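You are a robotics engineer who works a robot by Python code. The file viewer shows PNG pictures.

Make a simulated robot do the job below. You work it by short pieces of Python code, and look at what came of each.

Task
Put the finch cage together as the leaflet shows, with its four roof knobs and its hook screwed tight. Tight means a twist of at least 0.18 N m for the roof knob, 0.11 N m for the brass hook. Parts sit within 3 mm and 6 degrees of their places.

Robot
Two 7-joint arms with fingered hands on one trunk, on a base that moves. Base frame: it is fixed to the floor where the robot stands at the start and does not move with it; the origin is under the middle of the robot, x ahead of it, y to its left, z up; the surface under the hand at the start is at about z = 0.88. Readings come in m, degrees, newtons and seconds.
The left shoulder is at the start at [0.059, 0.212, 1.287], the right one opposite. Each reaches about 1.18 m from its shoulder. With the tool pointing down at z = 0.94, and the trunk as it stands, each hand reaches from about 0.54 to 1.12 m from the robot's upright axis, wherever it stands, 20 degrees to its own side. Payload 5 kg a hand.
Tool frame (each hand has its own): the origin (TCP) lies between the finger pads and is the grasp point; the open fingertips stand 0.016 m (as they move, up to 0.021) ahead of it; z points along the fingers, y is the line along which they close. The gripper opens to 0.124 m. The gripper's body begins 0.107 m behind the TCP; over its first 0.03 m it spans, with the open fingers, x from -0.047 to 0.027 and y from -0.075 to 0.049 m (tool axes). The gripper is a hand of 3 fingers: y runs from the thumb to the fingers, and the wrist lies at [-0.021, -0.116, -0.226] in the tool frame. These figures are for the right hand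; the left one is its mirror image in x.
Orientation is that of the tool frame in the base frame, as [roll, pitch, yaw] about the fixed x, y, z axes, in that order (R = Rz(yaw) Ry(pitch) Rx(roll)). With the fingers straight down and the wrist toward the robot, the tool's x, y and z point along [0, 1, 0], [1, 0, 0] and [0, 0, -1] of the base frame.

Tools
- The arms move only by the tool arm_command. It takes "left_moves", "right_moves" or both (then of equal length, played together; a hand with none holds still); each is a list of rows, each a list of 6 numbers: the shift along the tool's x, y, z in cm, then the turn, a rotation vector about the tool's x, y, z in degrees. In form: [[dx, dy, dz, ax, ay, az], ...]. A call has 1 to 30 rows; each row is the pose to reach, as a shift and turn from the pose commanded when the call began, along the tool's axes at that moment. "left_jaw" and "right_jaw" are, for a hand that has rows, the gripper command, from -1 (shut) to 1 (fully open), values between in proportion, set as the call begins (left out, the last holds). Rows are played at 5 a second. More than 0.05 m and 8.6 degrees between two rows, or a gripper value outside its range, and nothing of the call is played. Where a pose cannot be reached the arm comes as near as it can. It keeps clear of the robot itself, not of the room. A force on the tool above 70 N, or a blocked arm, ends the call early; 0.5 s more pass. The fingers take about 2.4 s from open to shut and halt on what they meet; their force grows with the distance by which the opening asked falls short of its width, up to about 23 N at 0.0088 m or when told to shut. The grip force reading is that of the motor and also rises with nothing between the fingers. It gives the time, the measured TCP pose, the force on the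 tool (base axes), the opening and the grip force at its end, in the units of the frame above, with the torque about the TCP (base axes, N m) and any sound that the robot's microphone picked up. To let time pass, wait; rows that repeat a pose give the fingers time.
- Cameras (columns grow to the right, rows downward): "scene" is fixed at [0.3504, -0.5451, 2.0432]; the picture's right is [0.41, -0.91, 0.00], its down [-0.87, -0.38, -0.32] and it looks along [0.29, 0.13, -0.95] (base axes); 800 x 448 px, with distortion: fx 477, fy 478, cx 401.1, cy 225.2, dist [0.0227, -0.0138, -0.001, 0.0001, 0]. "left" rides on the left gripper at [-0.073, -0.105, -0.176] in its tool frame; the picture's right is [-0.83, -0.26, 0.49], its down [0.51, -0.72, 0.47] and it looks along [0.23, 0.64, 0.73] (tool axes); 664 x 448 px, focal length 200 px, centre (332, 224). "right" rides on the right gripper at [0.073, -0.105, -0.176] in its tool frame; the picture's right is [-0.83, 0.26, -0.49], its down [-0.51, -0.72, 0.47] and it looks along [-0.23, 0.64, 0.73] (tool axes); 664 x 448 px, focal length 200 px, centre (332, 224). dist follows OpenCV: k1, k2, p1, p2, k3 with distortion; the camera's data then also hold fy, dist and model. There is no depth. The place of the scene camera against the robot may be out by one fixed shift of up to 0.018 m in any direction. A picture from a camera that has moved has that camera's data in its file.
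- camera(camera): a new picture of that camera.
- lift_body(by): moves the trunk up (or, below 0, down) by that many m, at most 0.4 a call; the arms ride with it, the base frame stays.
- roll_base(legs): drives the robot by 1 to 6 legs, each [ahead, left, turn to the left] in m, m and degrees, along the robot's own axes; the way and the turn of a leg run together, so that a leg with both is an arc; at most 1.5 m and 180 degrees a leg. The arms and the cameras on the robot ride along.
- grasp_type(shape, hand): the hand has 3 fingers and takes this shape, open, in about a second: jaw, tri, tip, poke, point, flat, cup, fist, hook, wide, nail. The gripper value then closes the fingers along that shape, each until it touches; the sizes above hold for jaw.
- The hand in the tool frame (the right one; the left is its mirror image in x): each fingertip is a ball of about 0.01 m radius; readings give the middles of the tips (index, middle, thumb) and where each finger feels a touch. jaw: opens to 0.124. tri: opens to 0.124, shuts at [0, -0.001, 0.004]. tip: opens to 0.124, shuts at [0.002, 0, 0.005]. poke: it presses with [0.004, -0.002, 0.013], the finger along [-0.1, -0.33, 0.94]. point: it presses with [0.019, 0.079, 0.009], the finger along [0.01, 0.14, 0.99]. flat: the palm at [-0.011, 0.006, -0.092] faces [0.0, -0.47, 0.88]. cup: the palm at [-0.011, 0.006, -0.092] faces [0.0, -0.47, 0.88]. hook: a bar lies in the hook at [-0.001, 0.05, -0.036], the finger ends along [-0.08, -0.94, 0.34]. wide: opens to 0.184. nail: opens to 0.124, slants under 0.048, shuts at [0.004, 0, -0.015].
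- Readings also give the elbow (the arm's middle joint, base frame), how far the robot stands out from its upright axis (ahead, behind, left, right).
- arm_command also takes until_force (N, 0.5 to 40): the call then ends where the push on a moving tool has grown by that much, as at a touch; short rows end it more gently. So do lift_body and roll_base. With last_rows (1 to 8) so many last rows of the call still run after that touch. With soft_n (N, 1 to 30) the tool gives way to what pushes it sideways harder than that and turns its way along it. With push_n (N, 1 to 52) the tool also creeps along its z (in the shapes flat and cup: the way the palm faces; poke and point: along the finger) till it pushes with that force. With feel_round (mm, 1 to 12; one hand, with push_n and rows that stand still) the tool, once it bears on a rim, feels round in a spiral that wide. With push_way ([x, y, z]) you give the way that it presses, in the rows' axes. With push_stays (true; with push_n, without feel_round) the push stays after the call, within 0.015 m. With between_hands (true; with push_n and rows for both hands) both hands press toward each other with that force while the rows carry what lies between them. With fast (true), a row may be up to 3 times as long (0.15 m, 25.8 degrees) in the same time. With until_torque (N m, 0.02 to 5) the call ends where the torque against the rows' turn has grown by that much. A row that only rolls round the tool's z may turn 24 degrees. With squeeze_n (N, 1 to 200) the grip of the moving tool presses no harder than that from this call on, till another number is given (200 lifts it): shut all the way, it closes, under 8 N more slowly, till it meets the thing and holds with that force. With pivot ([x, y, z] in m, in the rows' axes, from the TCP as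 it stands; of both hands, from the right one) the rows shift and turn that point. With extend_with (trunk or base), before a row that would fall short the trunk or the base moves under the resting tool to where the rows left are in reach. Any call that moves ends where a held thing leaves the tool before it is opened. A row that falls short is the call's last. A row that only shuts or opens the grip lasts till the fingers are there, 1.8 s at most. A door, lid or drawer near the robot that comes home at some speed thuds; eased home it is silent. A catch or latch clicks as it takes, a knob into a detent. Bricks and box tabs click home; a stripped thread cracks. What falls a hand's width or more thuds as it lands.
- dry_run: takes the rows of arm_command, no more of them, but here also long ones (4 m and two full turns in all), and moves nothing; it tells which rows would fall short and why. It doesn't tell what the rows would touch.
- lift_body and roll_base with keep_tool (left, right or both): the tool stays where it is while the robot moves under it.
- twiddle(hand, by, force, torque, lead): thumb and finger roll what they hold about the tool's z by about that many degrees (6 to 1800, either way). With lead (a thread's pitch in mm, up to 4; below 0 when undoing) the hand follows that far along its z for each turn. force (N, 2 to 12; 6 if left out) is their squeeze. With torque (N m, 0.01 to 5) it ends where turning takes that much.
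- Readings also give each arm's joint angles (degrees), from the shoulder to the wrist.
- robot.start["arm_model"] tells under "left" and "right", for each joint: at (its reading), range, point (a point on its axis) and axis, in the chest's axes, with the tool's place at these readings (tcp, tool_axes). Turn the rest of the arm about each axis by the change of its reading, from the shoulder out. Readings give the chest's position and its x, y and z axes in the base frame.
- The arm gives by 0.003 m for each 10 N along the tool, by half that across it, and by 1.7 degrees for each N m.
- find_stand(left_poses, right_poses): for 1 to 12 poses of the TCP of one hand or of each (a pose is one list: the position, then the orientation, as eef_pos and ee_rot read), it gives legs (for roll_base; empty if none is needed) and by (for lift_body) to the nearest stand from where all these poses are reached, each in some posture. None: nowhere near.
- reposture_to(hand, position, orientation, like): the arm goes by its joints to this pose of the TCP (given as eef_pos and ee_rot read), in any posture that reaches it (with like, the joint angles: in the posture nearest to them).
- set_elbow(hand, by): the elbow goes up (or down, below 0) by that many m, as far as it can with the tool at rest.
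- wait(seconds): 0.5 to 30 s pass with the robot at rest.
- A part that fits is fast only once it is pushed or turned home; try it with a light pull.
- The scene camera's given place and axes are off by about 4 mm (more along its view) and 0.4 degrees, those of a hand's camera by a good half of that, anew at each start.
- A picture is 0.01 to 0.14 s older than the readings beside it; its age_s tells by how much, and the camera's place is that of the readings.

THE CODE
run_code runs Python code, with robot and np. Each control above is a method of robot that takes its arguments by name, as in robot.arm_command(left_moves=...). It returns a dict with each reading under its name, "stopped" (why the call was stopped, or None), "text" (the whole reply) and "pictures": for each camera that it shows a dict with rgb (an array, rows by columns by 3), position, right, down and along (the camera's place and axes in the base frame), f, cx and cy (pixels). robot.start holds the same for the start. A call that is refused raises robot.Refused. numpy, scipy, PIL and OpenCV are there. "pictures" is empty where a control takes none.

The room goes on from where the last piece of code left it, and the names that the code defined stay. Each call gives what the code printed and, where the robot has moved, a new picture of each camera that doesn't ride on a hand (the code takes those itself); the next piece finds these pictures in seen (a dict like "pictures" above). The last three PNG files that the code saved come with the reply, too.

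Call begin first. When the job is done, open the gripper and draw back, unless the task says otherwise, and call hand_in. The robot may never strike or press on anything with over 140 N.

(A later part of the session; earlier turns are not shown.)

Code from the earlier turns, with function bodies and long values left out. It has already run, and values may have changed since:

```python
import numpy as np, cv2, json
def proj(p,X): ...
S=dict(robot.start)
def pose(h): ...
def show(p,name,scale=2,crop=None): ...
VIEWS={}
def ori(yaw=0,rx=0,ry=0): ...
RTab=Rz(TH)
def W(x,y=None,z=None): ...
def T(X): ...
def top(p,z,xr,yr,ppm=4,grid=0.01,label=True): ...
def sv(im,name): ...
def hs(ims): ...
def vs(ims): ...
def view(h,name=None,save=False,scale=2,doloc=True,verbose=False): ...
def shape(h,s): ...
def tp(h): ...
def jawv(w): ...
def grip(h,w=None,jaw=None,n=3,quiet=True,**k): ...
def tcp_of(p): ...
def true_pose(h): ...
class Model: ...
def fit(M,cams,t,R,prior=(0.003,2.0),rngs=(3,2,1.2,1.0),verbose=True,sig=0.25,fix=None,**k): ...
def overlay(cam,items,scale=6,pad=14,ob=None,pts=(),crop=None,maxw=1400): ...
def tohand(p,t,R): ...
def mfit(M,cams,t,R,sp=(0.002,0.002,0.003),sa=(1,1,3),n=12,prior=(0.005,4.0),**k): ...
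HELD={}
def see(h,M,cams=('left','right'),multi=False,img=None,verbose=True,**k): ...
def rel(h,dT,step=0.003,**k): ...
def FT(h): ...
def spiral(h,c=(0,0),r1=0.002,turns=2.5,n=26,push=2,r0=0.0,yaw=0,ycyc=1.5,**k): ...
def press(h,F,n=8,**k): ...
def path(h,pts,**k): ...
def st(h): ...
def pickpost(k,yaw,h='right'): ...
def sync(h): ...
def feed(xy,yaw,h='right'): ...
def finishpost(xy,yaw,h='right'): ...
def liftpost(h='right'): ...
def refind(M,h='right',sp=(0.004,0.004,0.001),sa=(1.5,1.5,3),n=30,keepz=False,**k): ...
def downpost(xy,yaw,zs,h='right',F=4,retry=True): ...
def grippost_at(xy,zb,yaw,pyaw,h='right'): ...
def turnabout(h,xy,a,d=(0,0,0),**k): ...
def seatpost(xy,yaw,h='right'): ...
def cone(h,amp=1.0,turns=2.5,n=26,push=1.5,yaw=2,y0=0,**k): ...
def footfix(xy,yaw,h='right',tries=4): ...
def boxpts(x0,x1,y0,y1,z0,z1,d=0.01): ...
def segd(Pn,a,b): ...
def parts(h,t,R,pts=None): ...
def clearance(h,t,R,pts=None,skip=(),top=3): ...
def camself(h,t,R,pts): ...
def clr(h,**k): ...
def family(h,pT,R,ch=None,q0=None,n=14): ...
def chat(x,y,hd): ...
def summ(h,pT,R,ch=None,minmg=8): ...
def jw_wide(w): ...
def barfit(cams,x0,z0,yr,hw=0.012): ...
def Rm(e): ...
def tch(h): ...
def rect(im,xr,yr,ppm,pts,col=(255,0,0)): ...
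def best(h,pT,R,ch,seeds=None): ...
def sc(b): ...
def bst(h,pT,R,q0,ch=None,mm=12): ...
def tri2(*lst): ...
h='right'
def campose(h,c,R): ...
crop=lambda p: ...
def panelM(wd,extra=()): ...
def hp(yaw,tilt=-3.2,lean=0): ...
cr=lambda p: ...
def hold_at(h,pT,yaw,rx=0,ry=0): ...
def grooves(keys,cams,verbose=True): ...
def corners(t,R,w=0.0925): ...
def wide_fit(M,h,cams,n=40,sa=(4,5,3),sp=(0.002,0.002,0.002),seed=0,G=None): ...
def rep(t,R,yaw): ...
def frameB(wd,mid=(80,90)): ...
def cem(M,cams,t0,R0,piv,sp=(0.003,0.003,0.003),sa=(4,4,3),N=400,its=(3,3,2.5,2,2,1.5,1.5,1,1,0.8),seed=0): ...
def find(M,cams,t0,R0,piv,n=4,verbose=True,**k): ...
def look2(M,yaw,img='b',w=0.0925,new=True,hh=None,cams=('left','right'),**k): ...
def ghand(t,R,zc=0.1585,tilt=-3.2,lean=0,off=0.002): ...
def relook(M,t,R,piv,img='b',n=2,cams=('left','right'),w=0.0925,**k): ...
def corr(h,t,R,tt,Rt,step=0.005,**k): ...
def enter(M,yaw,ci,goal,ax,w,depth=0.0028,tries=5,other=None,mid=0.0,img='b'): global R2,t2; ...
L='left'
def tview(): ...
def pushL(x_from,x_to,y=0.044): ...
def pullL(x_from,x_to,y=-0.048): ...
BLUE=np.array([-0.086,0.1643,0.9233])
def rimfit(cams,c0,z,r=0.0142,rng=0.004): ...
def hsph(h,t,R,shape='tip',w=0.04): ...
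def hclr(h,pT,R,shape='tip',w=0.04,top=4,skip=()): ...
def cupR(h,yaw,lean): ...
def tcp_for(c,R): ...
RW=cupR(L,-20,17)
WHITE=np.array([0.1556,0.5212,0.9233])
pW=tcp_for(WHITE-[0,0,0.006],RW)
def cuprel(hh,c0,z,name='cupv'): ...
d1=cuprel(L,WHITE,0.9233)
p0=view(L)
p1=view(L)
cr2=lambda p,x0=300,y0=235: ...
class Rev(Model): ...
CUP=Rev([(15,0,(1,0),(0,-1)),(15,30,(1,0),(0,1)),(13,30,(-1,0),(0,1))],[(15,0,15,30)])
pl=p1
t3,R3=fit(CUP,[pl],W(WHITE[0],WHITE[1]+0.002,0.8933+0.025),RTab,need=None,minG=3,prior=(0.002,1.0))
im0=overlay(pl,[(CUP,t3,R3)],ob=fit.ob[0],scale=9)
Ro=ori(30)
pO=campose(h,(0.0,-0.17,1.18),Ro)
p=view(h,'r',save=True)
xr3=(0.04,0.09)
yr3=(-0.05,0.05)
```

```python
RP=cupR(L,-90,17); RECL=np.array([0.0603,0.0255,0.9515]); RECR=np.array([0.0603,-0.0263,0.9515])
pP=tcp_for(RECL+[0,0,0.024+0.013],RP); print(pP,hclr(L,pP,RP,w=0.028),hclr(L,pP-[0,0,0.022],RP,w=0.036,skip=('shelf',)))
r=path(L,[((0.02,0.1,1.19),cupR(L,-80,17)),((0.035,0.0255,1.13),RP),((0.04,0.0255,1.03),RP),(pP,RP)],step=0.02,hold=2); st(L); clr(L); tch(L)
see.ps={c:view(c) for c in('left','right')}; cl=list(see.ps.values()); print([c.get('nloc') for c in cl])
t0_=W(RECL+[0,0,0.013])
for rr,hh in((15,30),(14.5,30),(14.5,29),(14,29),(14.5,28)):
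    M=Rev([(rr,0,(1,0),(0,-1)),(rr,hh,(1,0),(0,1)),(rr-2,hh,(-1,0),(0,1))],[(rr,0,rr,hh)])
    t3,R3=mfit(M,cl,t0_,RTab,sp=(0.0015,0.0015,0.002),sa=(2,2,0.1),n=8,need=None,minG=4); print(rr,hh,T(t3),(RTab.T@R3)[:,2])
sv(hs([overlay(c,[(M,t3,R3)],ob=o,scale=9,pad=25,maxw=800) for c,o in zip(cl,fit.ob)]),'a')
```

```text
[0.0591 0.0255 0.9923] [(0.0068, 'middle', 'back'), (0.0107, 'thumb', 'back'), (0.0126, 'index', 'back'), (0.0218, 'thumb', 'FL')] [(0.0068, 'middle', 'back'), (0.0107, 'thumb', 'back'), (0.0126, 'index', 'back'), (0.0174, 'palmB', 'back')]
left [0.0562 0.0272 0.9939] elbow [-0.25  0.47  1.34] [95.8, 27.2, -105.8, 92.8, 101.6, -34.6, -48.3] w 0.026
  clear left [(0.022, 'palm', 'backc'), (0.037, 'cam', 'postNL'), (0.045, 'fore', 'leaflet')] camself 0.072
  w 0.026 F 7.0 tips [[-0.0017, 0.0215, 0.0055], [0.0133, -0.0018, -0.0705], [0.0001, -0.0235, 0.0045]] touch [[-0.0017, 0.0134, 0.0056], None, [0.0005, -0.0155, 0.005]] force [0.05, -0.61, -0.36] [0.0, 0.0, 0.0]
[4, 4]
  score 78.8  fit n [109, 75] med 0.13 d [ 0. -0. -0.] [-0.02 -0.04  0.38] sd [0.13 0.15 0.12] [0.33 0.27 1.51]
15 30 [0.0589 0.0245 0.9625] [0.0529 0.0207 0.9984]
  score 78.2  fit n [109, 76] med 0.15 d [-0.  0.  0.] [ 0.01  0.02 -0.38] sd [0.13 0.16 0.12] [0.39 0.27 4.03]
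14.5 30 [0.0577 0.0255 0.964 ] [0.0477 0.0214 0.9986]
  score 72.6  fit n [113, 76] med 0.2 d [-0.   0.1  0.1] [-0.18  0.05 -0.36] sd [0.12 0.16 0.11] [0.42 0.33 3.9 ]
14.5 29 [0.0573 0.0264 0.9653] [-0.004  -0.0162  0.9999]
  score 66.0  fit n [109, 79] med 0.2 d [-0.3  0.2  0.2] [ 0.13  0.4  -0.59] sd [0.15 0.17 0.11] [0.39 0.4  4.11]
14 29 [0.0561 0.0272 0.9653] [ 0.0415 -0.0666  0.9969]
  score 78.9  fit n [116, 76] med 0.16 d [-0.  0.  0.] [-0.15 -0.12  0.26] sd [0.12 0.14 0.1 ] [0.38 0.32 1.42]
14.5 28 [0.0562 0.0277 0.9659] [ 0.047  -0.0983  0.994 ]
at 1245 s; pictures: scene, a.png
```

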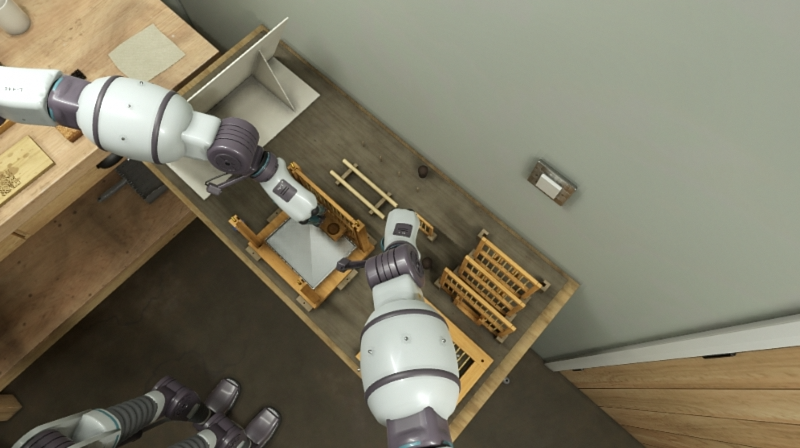

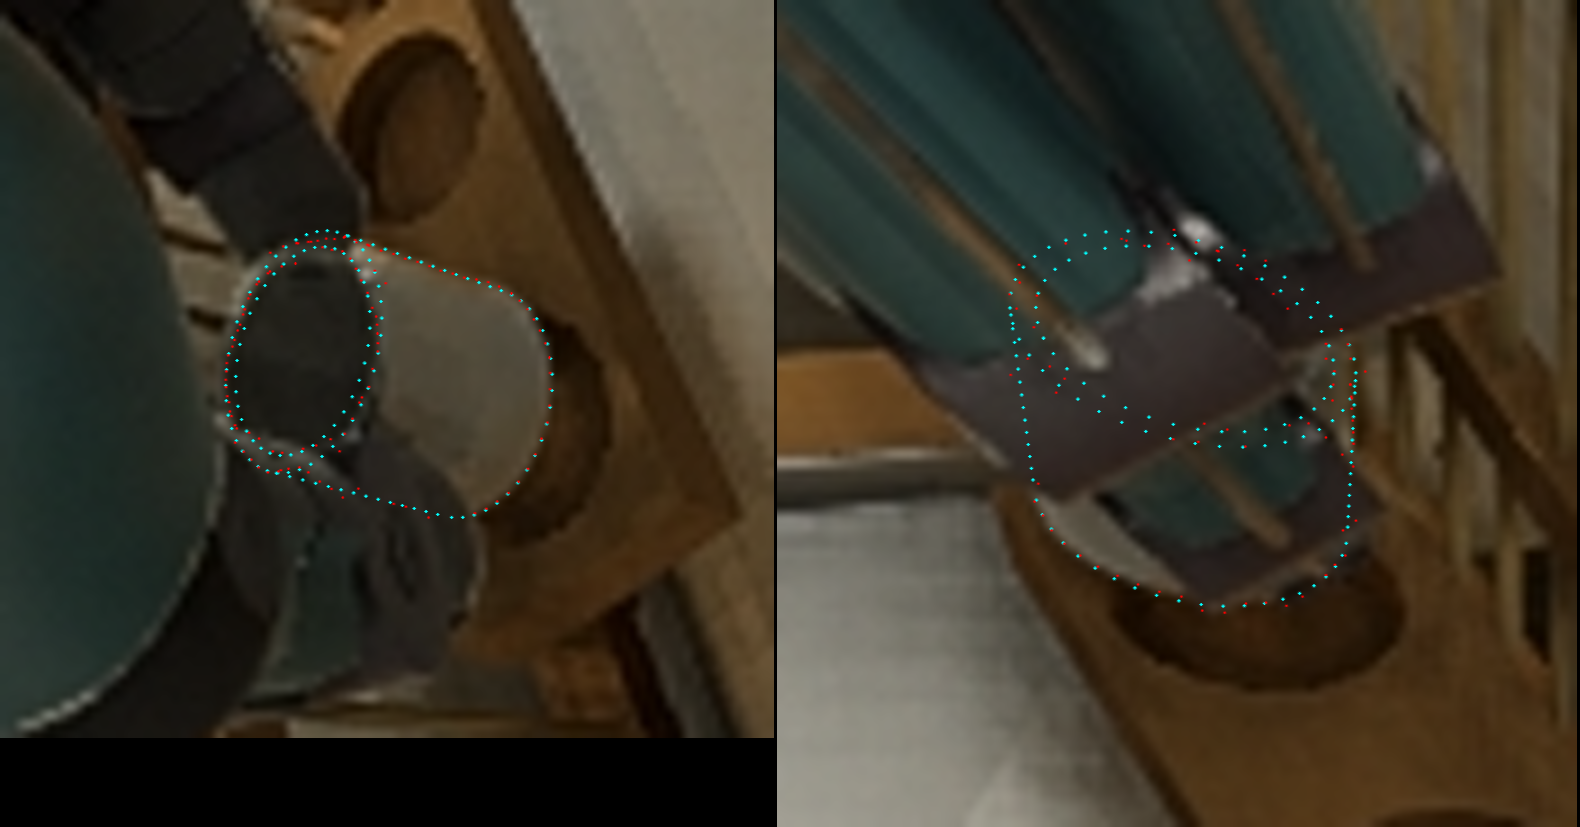

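```python
CUP=Rev([(14.5,0,(1,0),(0,-1)),(14.5,30,(1,0),(0,1)),(12.7,30,(-1,0),(0,1))],[(14.5,0,14.5,30)])
def cupview(hh,rec):
    ps=[view(c) for c in('left','right')]; xr3=(0.035,0.09); yr3=(rec[1]-0.028,rec[1]+0.028); ims=[]
    for c in ps:
        im=top(c,0.9515,xr3,yr3,ppm=12,grid=0).copy()
        for r_,col in((0.0154,(0,255,255)),):
            for a in np.linspace(0,2*np.pi,36,endpoint=False): cv2.circle(im,(int((yr3[1]-rec[1]-r_*np.sin(a))*12000),int((xr3[1]-rec[0]-r_*np.cos(a))*12000)),1,col,-1)
        ims.append(im)
    sv(hs(ims),'a'); print([c.get('nloc') for c in ps],[T(c['position']) for c in ps],T(tcp_of(ps[0 if hh=='left' else 1])[0]))
r=rel(L,(0.0028,-0.0005,-0.004),step=0.002,hold=2,quiet=True); st(L)
r=rel(L,(0,0,-0.0075),step=0.0015,until_force=1.8,hold=2,quiet=True); st(L); tch(L)
cupview(L,RECL)
```

```text
left [0.0596 0.0267 0.9897] elbow [-0.25  0.47  1.34] [95.3, 27.0, -105.6, 92.1, 101.7, -34.7, -49.0] w 0.026
left [0.0602 0.0259 0.9822] elbow [-0.25  0.47  1.34] [95.3, 26.6, -106.5, 91.7, 102.1, -33.7, -49.3] w 0.026
  w 0.026 F 6.9 tips [[-0.0017, 0.0215, 0.0055], [0.0133, -0.0018, -0.0705], [0.0001, -0.0235, 0.0045]] touch [[-0.0025, 0.0143, 0.0047], None, [0.0004, -0.0144, 0.0046]] force [0.15, 0.09, -0.54] [0.01, 0.01, 0.0]
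[4, 4] [array([-0.0607,  0.1312,  1.1296]), array([ 0.0004, -0.1674,  1.1785])] [0.0597 0.0255 0.9828]
at 1247 s; pictures: scene, a.png
```

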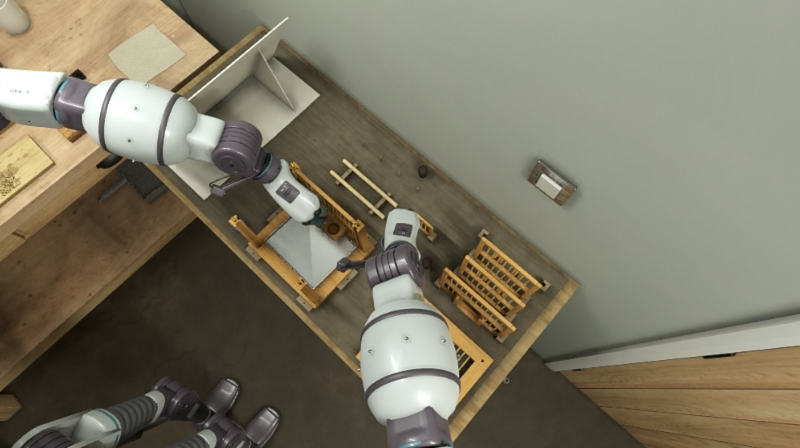

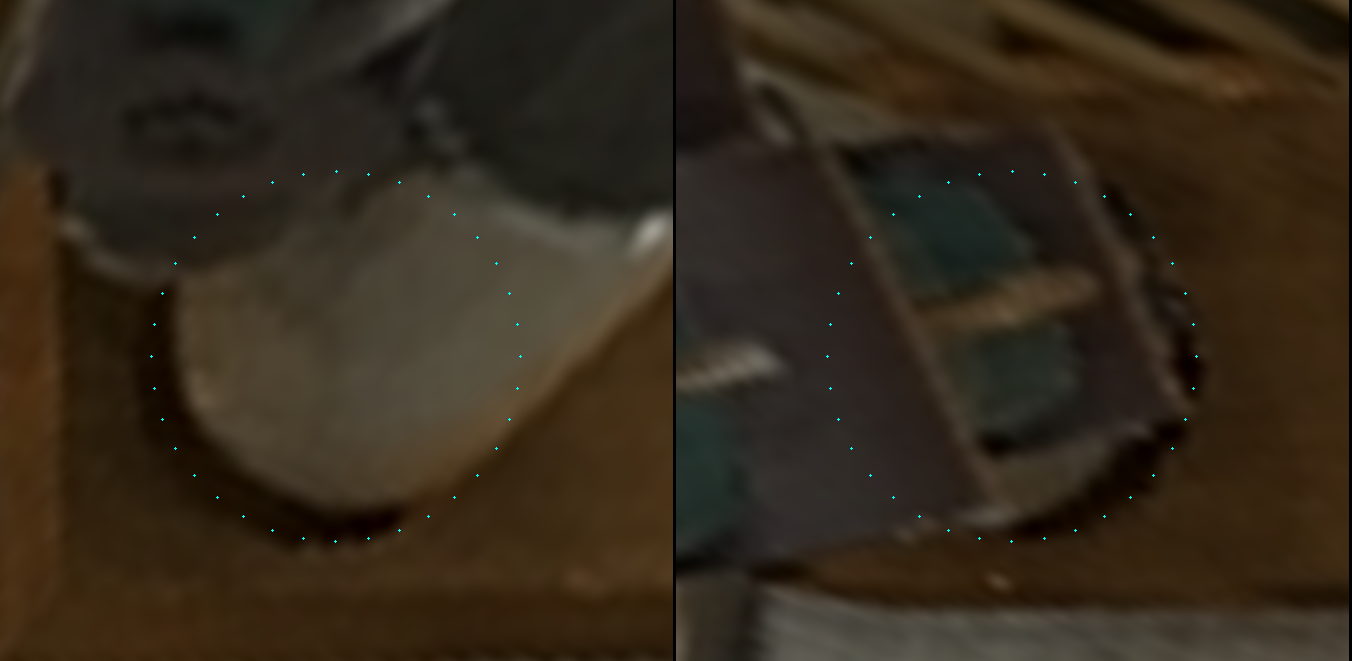

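```python
r=rel(L,(0,0,-0.015),step=0.0015,until_force=2.2,hold=2,quiet=True); st(L); tch(L)
cupview(L,RECL)
```

```text
t=1250.0 stop=stopped in row 12 (left hand): the force on the tool changed by as much as was asked; the commanded pose now lies on the row's line, as far along as the tool got pos=[0.6141, -0.194, 0.9704] rot=[179.8, -16.6, -18.5] F=[0.4, 0.7, 1.2] T=[-0.02, -0.02, -0.01] w=0.0262 gf=7.3
   > left_mean force: [-0.37, 0.66, 2.53]
   > left_touch: [[-0.0018, 0.0139, 0.0045], -, [0.0004, -0.0155, 0.004]]
   > right_mean force: [0.18, 0.07, -0.64]
   > left joints allow a turn about the tool's z of: [150.0, -10.0]
   > stopped in row 12 (left hand): the force on the tool changed by as much as was asked; the commanded pose now lies on the row's line, as far along as the tool got
   err [-1.5  1.6  4.6] [-0.05  0.44 -0.08]
left [0.06   0.026  0.9704] elbow [-0.25  0.47  1.33] [94.1, 26.4, -106.5, 91.1, 101.5, -33.3, -49.7] w 0.0262
  w 0.0262 F 7.3 tips [[-0.0017, 0.0215, 0.0055], [0.0133, -0.0018, -0.0705], [0.0001, -0.0235, 0.0045]] touch [[-0.0018, 0.0139, 0.0045], None, [0.0004, -0.0155, 0.004]] force [-0.37, 0.66, 2.53] [-0.02, -0.02, -0.01]
[4, 3] [array([-0.0614,  0.131 ,  1.1168]), array([ 0.0003, -0.1674,  1.1785])] [0.0594 0.0256 0.97  ]
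at 1250 s; pictures: scene, a.png
```

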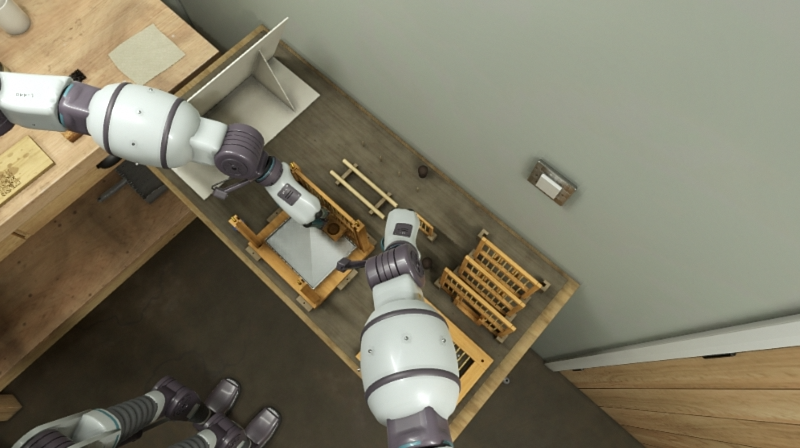

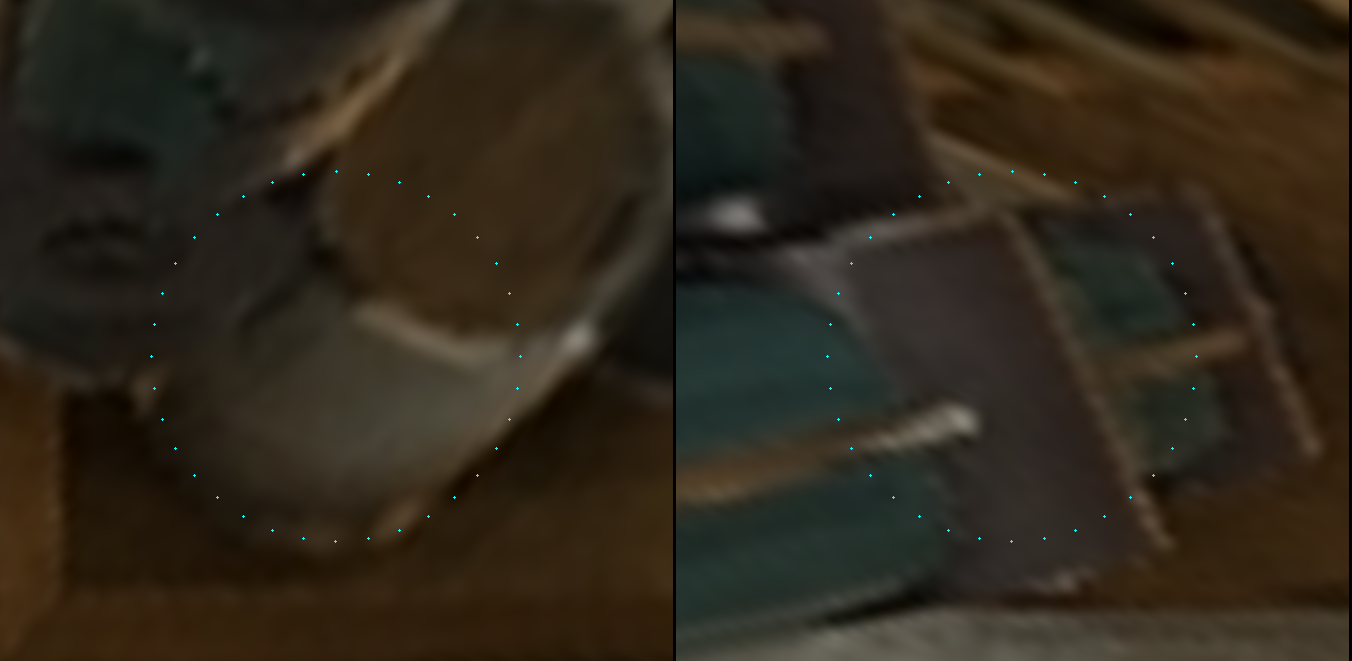

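```python
sync(L); grip(L,w=0.038,n=3,squeeze_n=200); tch(L); sync(L)
r=path(L,[(tp(L)+[-0.004,0,0.022],RP)],step=0.004,until_force=3,hold=0); st(L)
r=path(L,[((0.03,0.026,1.06),RP),((0.03,0.03,1.14),cupR(L,-85,10))],step=0.02,hold=2); st(L); clr(L)
see.ps={c:view(c) for c in('left','right')}; cl=list(see.ps.values()); print([c.get('nloc') for c in cl])
t3,R3=mfit(CUP,cl,W(RECL-[0,0,0.0095]),RTab,sp=(0.001,0.001,0.002),sa=(1,1,0.1),n=6,need=None,minG=4); print(T(t3),T(t3+R3@[0,0,0.03]))
sv(hs([overlay(c,[(CUP,t3,R3)],ob=o,scale=9,pad=25,maxw=800) for c,o in zip(cl,fit.ob)]),'a')
```

```text
w 0.0381 F 0.0 tips [[-0.0002, 0.0296, 0.0046], [0.0121, -0.005, -0.0579], [0.0002, -0.0305, 0.0046]] touch None force [-0.05, -0.06, 0.39] [0.01, 0.0, -0.02]
left [0.0557 0.0257 0.9913] elbow [-0.25  0.47  1.35] [95.8, 27.0, -106.2, 93.0, 100.5, -34.2, -47.5] w 0.0385
left [0.0299 0.031  1.1373] elbow [-0.26  0.5   1.43] [106.5, 29.7, -102.3, 98.0, 109.1, -44.7, -37.4] w 0.0385
  clear left [(0.147, 'palm', 'backc'), (0.152, 'palm', 'postFL'), (0.157, 'palm', 'postFR')] camself 0.064
[9, 4]
  score 123.2  fit n [124, 123] med 0.29 d [0.  0.1 0. ] [ 0.11 -0.07  0.59] sd [0.16 0.2  0.14] [0.41 0.36 4.11]
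[0.0605 0.0265 0.9412] [0.0604 0.0256 0.9711]
at 1256 s; pictures: scene, a.png
```

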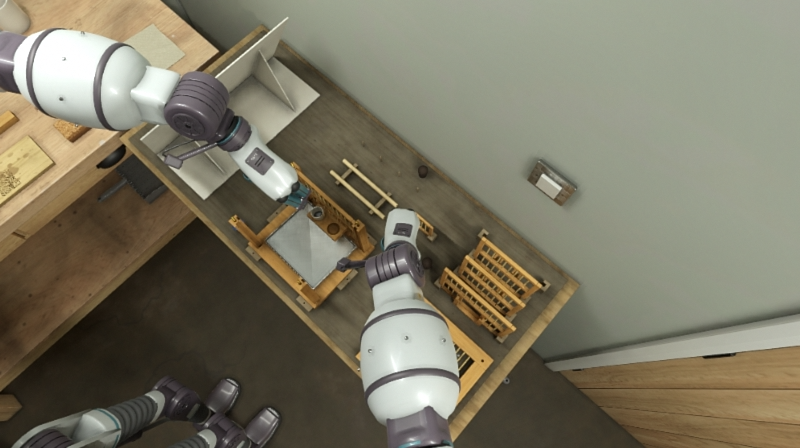

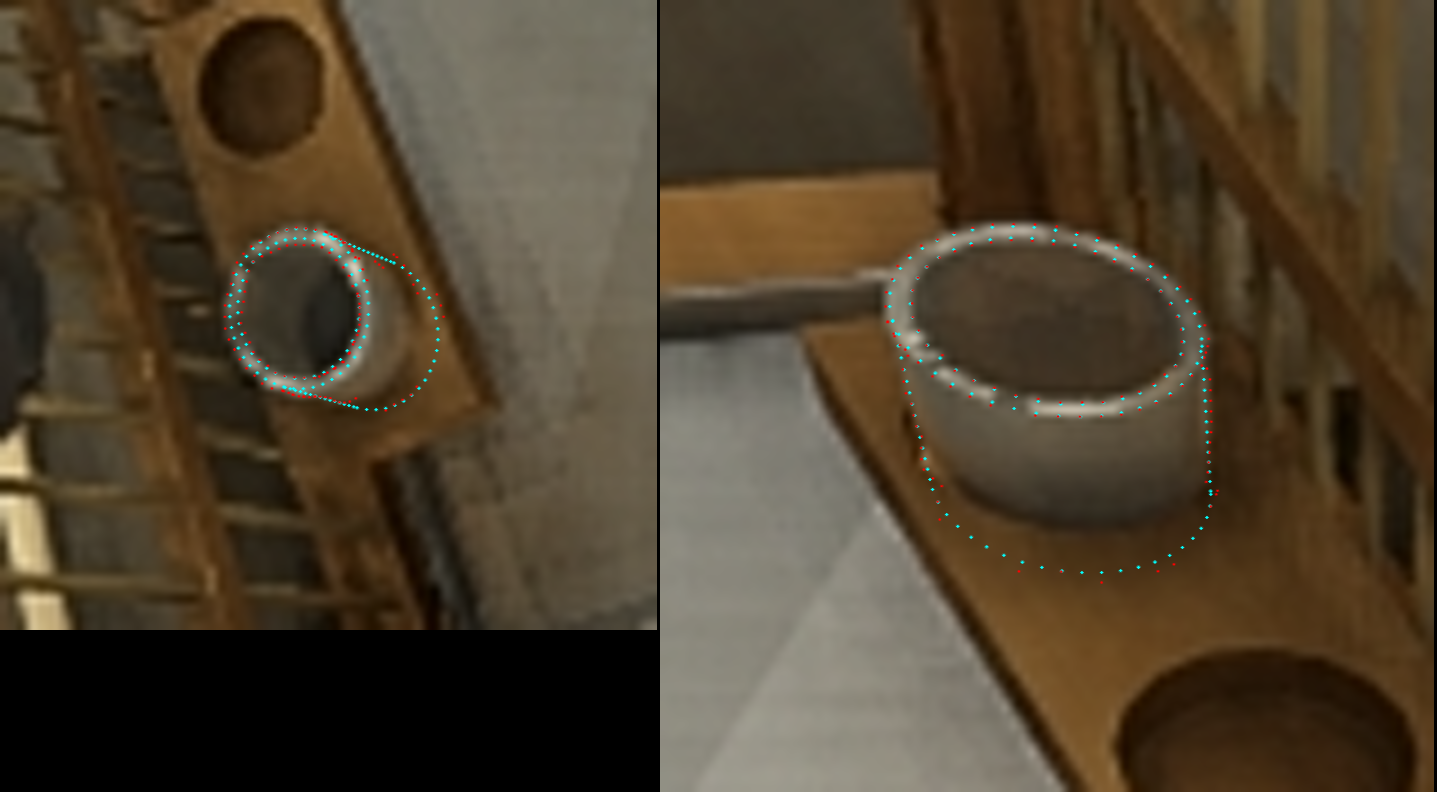

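```python
r=path(L,[((0.1,0.14,1.17),ori(-65)),((0.20,0.19,1.17),ori(-60))],step=0.03,hold=0,jaw=jawv(0.01)); st(L); clr(L)
r=path(h,[((0.11,-0.18,1.15),ori(30))],step=0.03,hold=0)
shape(h,'tip'); sync(h); grip(h,w=0.044,n=1)
RB=cupR(h,25,17); pB=tcp_for(BLUE-[0,0,0.006],RB); print(hclr(h,pB,RB,w=0.044),hclr(h,pB+[0,0,0.08],RB,w=0.044))
r=path(h,[((-0.04,0.0,1.15),cupR(h,25,8)),(pB+[0,0.005,0.22],RB)],step=0.03,hold=0); st(h); clr(h)
r=path(h,[(pB+[0,0.003,0.05],RB)],step=0.02); st(h); clr(h)
d1=cuprel(h,BLUE,0.9233); show(VIEWS['cupv'],'r',2)
```

```text
left [0.1991 0.1927 1.1674] elbow [-0.25  0.47  1.42] [103.8, 26.9, -98.5, 64.6, 120.0, -56.7, -40.1] w 0.0104
  clear left [(np.float64(0.127), 'palm', 'wall'), (np.float64(0.147), 'wrist', 'wall'), (0.148, 'wrist', 'leaflet')] camself 0.045
[(0.0349, 'thumb', 'NL'), (0.0444, 'middle', 'NL'), (0.0458, 'thumb', 'rodNL'), (0.0469, 'wrist', 'NL')] [(0.0349, 'thumb', 'NL'), (0.0444, 'middle', 'NL'), (0.0458, 'thumb', 'rodNL'), (0.0524, 'middle', 'rodNL')]
right [-0.0843  0.175   1.1392] elbow [-0.12 -0.24  1.52] [117.8, 17.6, -110.8, 119.9, 60.1, -81.9, 87.1] w 0.0417
  clear right [(0.123, 'palm', 'leaflet'), (0.149, 'palm', 'postNL'), (0.185, 'cam', 'leaflet')] camself 0.159
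right [-0.0843  0.1723  0.9687] elbow [-0.1  -0.2   1.41] [104.5, 13.9, -120.7, 115.5, 43.9, -78.8, 95.1] w 0.0417
  clear right [(0.054, 'palm', 'postNL'), (0.074, 'wrist', 'postNL'), (0.113, 'fore1', 'postNL')] camself 0.161
  cup [-0.0856  0.1646] 54 tips mid [-0.0851  0.1699  0.9656] diff [ -0.5  -5.3 -42.3] 2
at 1270 s; pictures: scene, r.png
```

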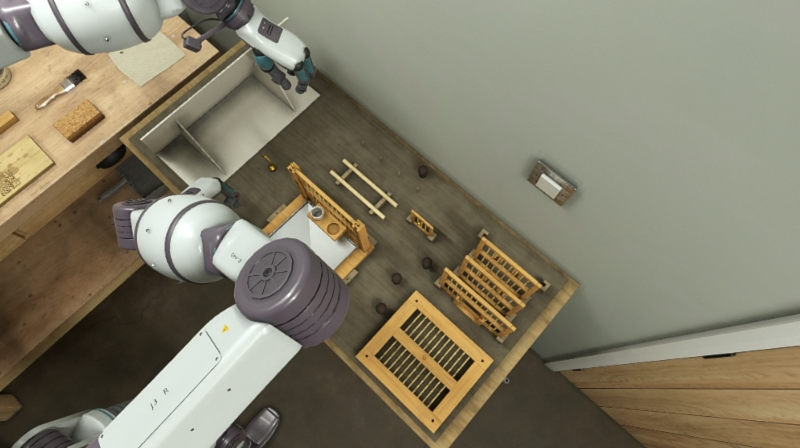

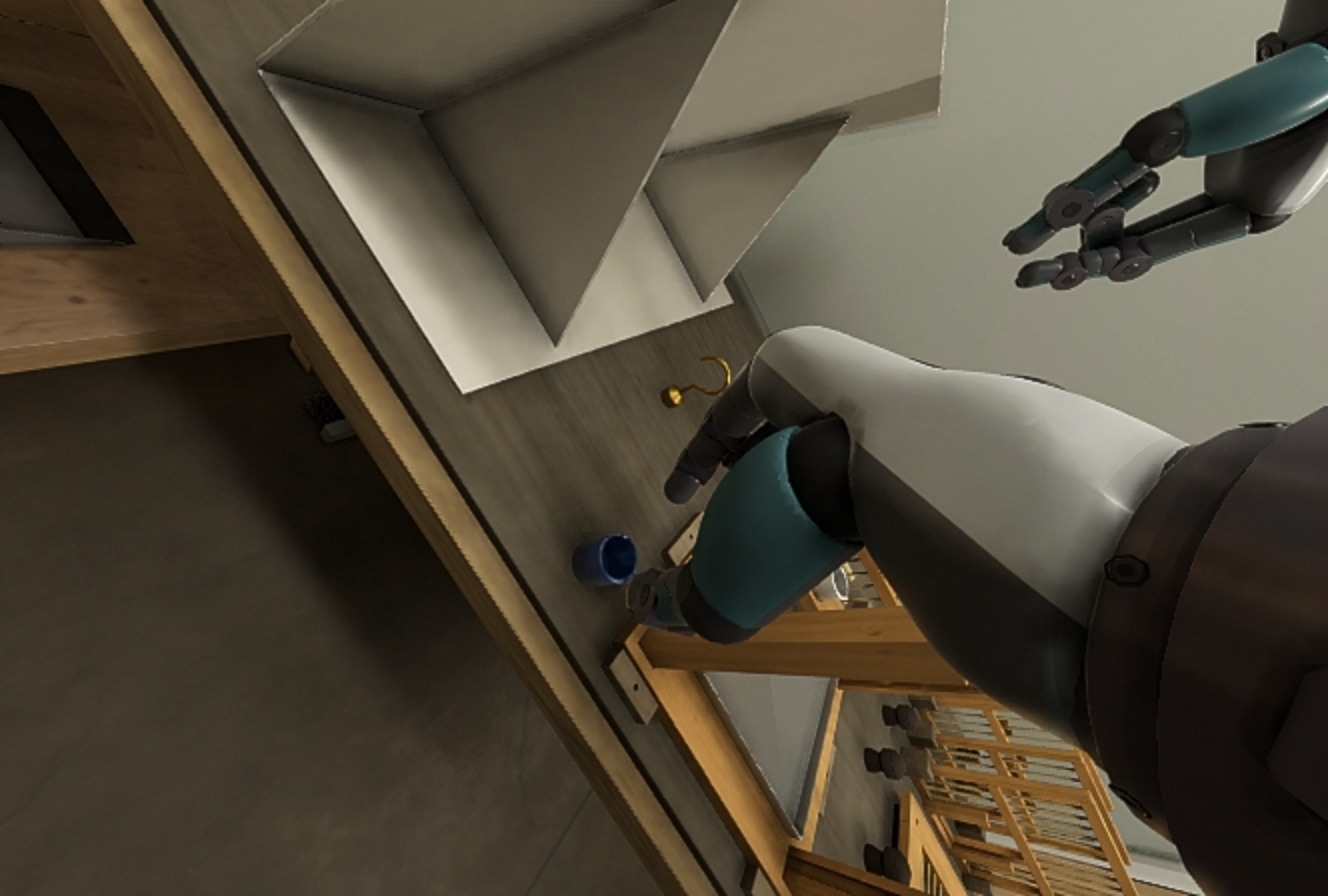

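```python
r=rel(h,(d1[0],d1[1],-0.026),step=0.005,until_force=3,hold=3,quiet=True); d1=cuprel(h,BLUE,0.9233)
r=rel(h,(d1[0]*0.7,d1[1]*0.7,d1[2]-0.0055),step=0.003,until_force=2.5,hold=3,quiet=True); st(h); clr(h); tch(h); d2=cuprel(h,BLUE,0.9233)
if np.linalg.norm(d2[:2])>0.0009 or abs(d2[2]-0.0055)>0.001:
    r=rel(h,(d2[0]*0.8,d2[1]*0.8,d2[2]-0.0055),step=0.002,hold=3,quiet=True); d2=cuprel(h,BLUE,0.9233)
sv(cr2(VIEWS['cupv'],295,235),'a')
```

```text
cup [-0.0862  0.1656] 56 tips mid [-0.0852  0.1642  0.9391] diff [ -1.    1.4 -15.8] None
right [-0.0846  0.1665  0.9235] elbow [-0.1  -0.2   1.38] [101.2, 13.1, -123.7, 113.3, 39.8, -77.5, 97.2] w 0.0417
  clear right [(0.044, 'palm', 'postNL'), (0.049, 'wrist', 'postNL'), (np.float64(0.075), 'palm', 'table')] camself 0.162
  w 0.0417 F 0.0 tips [[0.0008, 0.0306, 0.0056], [-0.0128, -0.0037, -0.0571], [0.0, -0.0333, 0.0036]] touch None force [-0.08, -0.05, 0.12] [0.03, 0.0, 0.0]
  cup [-0.0879  0.1661] 54 tips mid [-0.0863  0.1658  0.9175] diff [-1.6  0.3  5.8] None
  cup [-0.0868  0.1652] 52 tips mid [-0.0877  0.1659  0.9187] diff [ 0.9 -0.7  4.6] None
at 1276 s; pictures: scene, a.png
```

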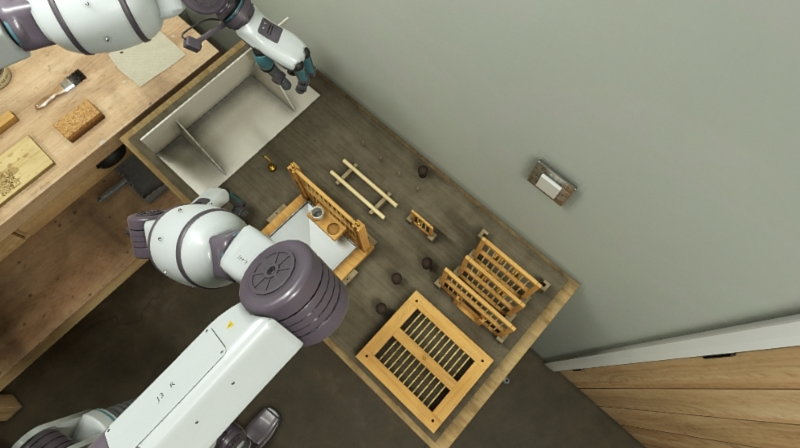

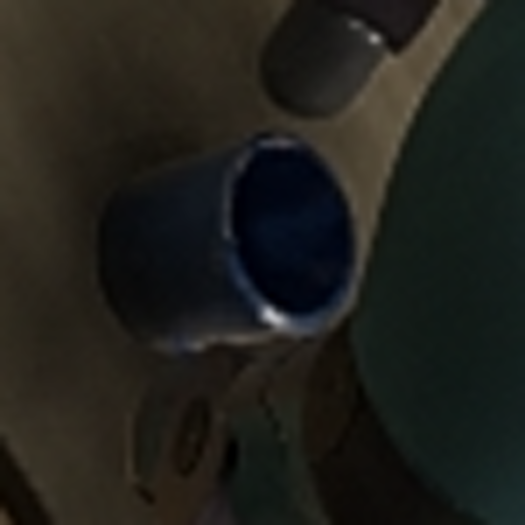

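```python
r=rel(h,(0.0009,-0.0009,-0.0015),step=0.002,hold=2,quiet=True)
r=grip(h,jaw=-1,n=8,squeeze_n=7); tch(h); st(h)
p0=view(h)
r=rel(h,(0,0.001,0.025),step=0.005,hold=2,quiet=True); tch(h)
p1=view(h)
sv(hs([cr2(p0,295,235),cr2(p1,295,235)]),'a')
```

```text
w 0.0247 F 6.9 tips [[0.0019, 0.0231, 0.005], [-0.0114, -0.0036, -0.07], [0.0002, -0.0225, 0.0043]] touch [[0.0015, 0.0162, 0.0047], None, [0.0012, -0.0145, 0.0043]] force [-0.01, -0.01, 0.05] [-0.01, 0.0, 0.0]
right [-0.0848  0.1657  0.9221] elbow [-0.1  -0.2   1.38] [101.1, 13.1, -123.7, 113.4, 39.7, -77.5, 97.2] w 0.0247
  w 0.0247 F 7.8 tips [[0.0019, 0.0231, 0.005], [-0.0114, -0.0036, -0.07], [0.0002, -0.0225, 0.0043]] touch [[0.0013, 0.0161, 0.005], None, [0.0009, -0.0137, 0.0033]] force [-0.04, 0.05, -0.41] [0.04, 0.01, -0.01]
at 1281 s; pictures: scene, a.png
```

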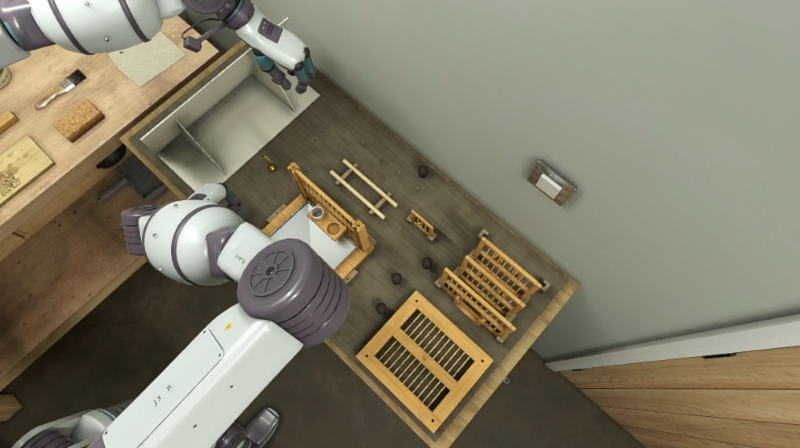

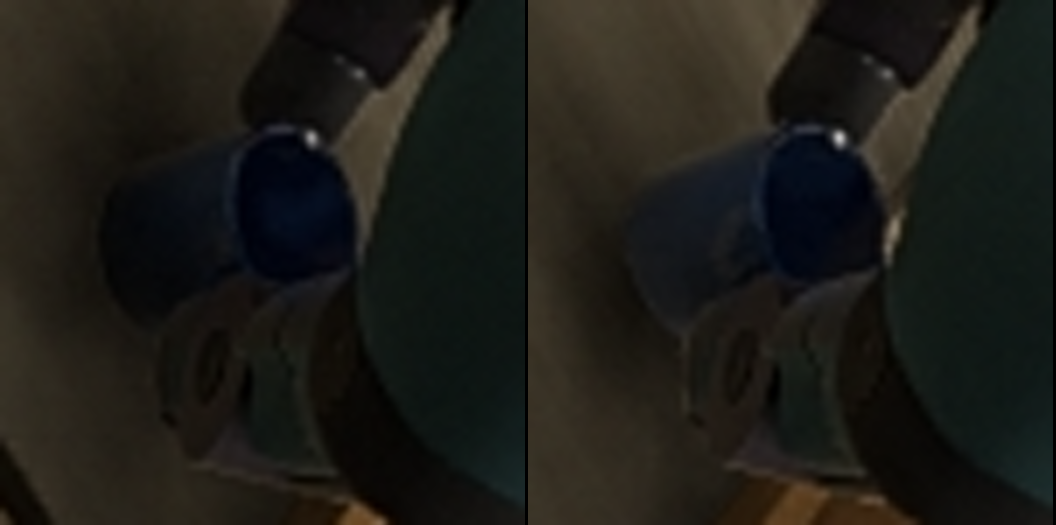

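```python
RP=cupR(h,90,17); pP=tcp_for(RECR+[0,0,0.024+0.013],RP)
r=path(h,[((-0.083,0.172,1.14),RB)],step=0.03,hold=0); tch(h)
r=path(h,[((-0.02,0.06,1.14),cupR(h,50,17)),((0.035,-0.0263,1.13),RP),((0.04,-0.0263,1.03),RP),(pP,RP)],step=0.02,hold=2); st(h); clr(h); tch(h)
tm,Rm_,p=true_pose(h); e=pP-T(tm); print(e,p.get('nloc'))
r=rel(h,(e[0],e[1],e[2]-0.0105),step=0.002,until_force=1.8,hold=2,quiet=True); st(h); tch(h)
cupview(h,RECR)
```

```text
w 0.0247 F 6.8 tips [[0.0019, 0.0231, 0.005], [-0.0114, -0.0036, -0.07], [0.0002, -0.0225, 0.0043]] touch [[0.0005, 0.0162, 0.0052], None, [0.001, -0.0136, 0.0042]] force None [0.06, 0.04, -0.02]
right [ 0.0614 -0.024   0.9901] elbow [-0.19 -0.48  1.41] [107.3, 48.8, -122.7, 104.5, 97.4, -23.4, -37.9] w 0.0247
  clear right [(0.015, 'palm', 'backc'), (0.033, 'cam', 'postNR'), (0.041, 'palm', 'postFR')] camself 0.091
  w 0.0247 F 6.8 tips [[0.0019, 0.0231, 0.005], [-0.0113, -0.0023, -0.0712], [0.0002, -0.0224, 0.0048]] touch [[-0.0005, 0.0161, 0.0051], None, [-0.0004, -0.0137, 0.0039]] force [0.39, -0.12, -0.54] [0.02, 0.03, 0.01]
[-0.0036 -0.0023  0.0011] 3
right [ 0.0588 -0.0263  0.9819] elbow [-0.19 -0.48  1.41] [106.7, 49.0, -123.1, 104.8, 96.0, -22.7, -37.0] w 0.0247
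  w 0.0247 F 6.6 tips [[0.0019, 0.0231, 0.005], [-0.0113, -0.0023, -0.0712], [0.0002, -0.0224, 0.0048]] touch [[0.0, 0.0161, 0.0045], None, [0.0001, -0.0143, 0.0036]] force [0.17, 0.6, -0.28] [-0.03, 0.02, 0.04]
[6, 3] [array([0.0819, 0.2451, 1.3434]), array([-0.0634, -0.1304,  1.1265])] [ 0.0584 -0.0254  0.9826]
at 1290 s; pictures: scene, a.png
```

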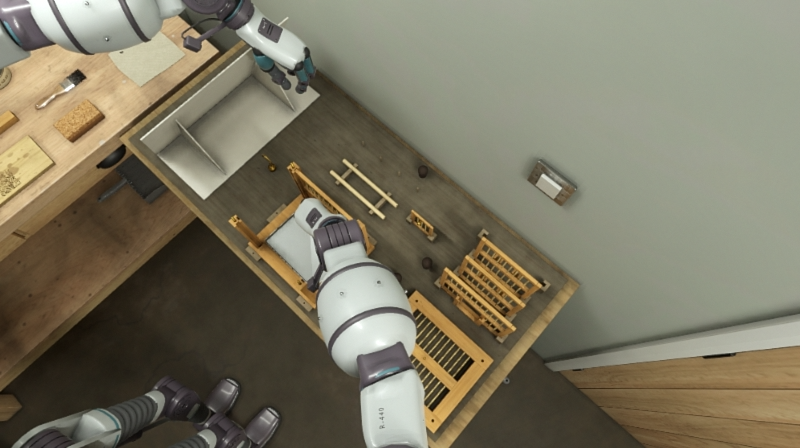

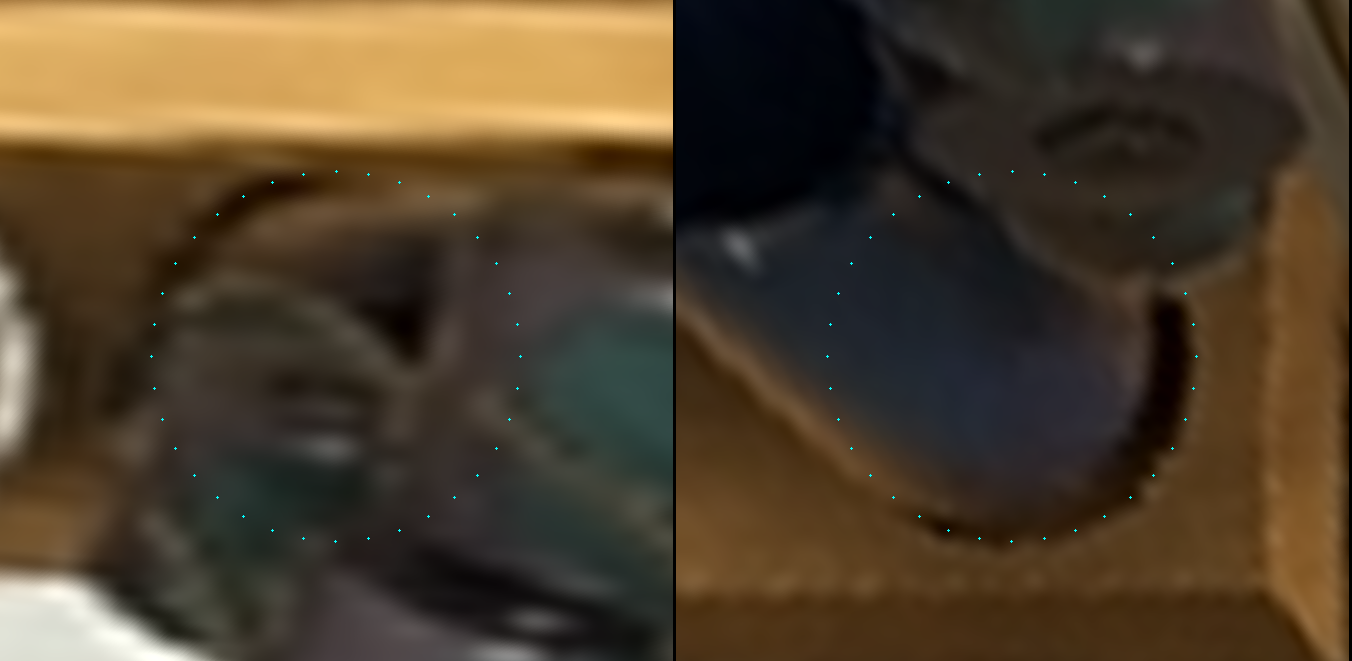

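```python
r=rel(h,(0.001,-0.0009,0),step=0.002,hold=2,quiet=True)
r=rel(h,(0,0,-0.0095),step=0.0015,until_force=2.2,hold=2,quiet=True); st(h); tch(h)
cupview(h,RECR)
```

```text
right [ 0.0593 -0.0266  0.9732] elbow [-0.19 -0.48  1.4 ] [105.7, 48.8, -122.9, 104.2, 95.8, -22.3, -37.5] w 0.0247
  w 0.0247 F 7.1 tips [[0.0019, 0.0231, 0.005], [-0.0113, -0.0023, -0.0712], [0.0008, -0.0222, 0.0032]] touch [[0.0015, 0.0164, 0.0051], None, [0.0012, -0.0135, 0.0035]] force [-0.08, -0.35, 0.19] [-0.03, 0.01, -0.02]
[6, 3] [array([0.0817, 0.245 , 1.3439]), array([-0.0623, -0.1316,  1.1174])] [ 0.0596 -0.0264  0.9738]
at 1293 s; pictures: scene, a.png
```

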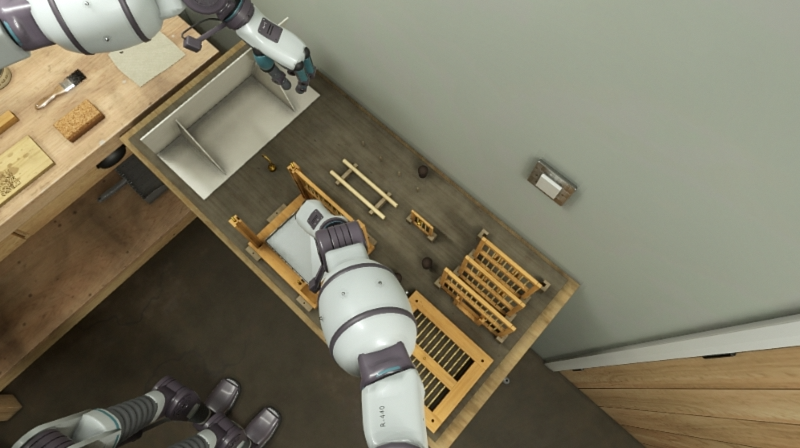

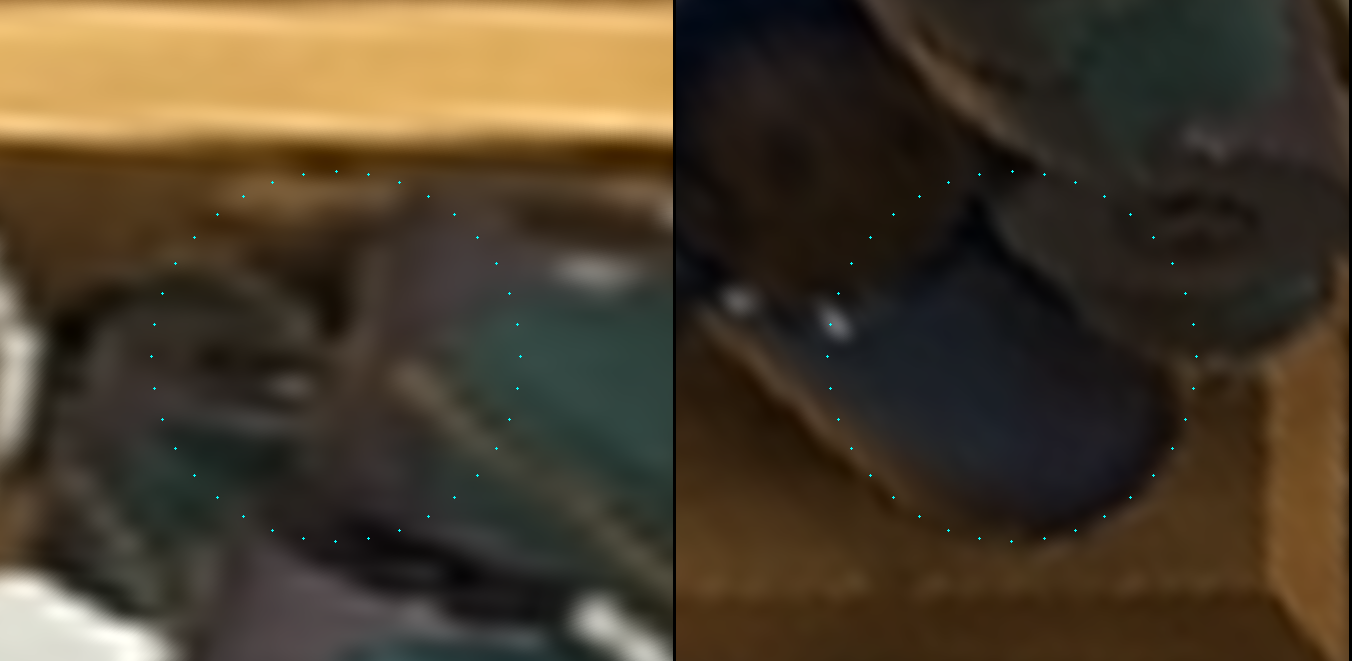

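```python
grip(h,w=0.033,n=3,squeeze_n=200); tch(h); sync(h)
r=path(h,[(tp(h)+[-0.004,-0.0005,0.02],RP)],step=0.004,until_force=3,hold=0); st(h)
r=path(h,[((0.03,-0.026,1.06),RP),((0.04,-0.08,1.14),cupR(h,70,5)),((0.11,-0.18,1.14),Ro),(pO,Ro)],step=0.025,hold=2); st(h); clr(h)
see.ps={c:view(c) for c in('left','right')}; cl=list(see.ps.values()); print([c.get('nloc') for c in cl])
CUPT=Rev([(14.5,30,(1,0),(0,1)),(12.7,30,(-1,0),(0,1))],[(14.5,12,14.5,30)]); it=[]
for rec in(RECL,RECR):
    t3,R3=mfit(CUPT,cl,W(rec-[0,0,0.0095]),RTab,sp=(0.001,0.001,0.002),sa=(1,1,0.1),n=6,need=None,minG=4,prior=(0.004,1.5)); print(T(t3),T(t3+R3@[0,0,0.03])); it.append((CUPT,t3,R3))
sv(hs([overlay(c,it,scale=9,pad=25,maxw=800) for c in cl]),'a')
```

```text
w 0.0323 F 0.1 tips [[0.0017, 0.0266, 0.0061], [-0.0124, -0.0038, -0.0603], [0.0008, -0.0274, 0.0042]] touch None force [-0.08, 0.03, -0.01] [0.0, 0.0, -0.04]
right [ 0.0552 -0.0272  0.9914] elbow [-0.19 -0.49  1.41] [108.2, 49.4, -123.2, 105.8, 96.4, -23.8, -36.5] w 0.0323
right [ 0.128  -0.1823  1.0047] elbow [-0.24 -0.55  1.41] [109.9, 59.0, -123.2, 101.5, 69.2, -33.3, 35.4] w 0.0323
  clear right [(0.06, 'palm', 'postFR'), (0.078, 'palm', 'backc'), (0.095, 'palm', 'front')] camself 0.128
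[6, 3]
  score 111.2  fit n [101, 99] med 0.28 d [ 0.1 -0.   0.1] [ 0.11 -0.14 -0.08] sd [0.26 0.22 0.12] [0.42 0.52 1.51]
[0.0613 0.0273 0.9414] [0.0601 0.0263 0.9714]
  score 109.3  fit n [99, 93] med 0.24 d [ 0.1  0.1 -0. ] [ 0.17 -0.18  0.64] sd [0.32 0.31 0.15] [0.55 0.64 1.93]
[ 0.0615 -0.0255  0.9409] [ 0.0598 -0.0258  0.9709]
at 1301 s; pictures: scene, a.png
```

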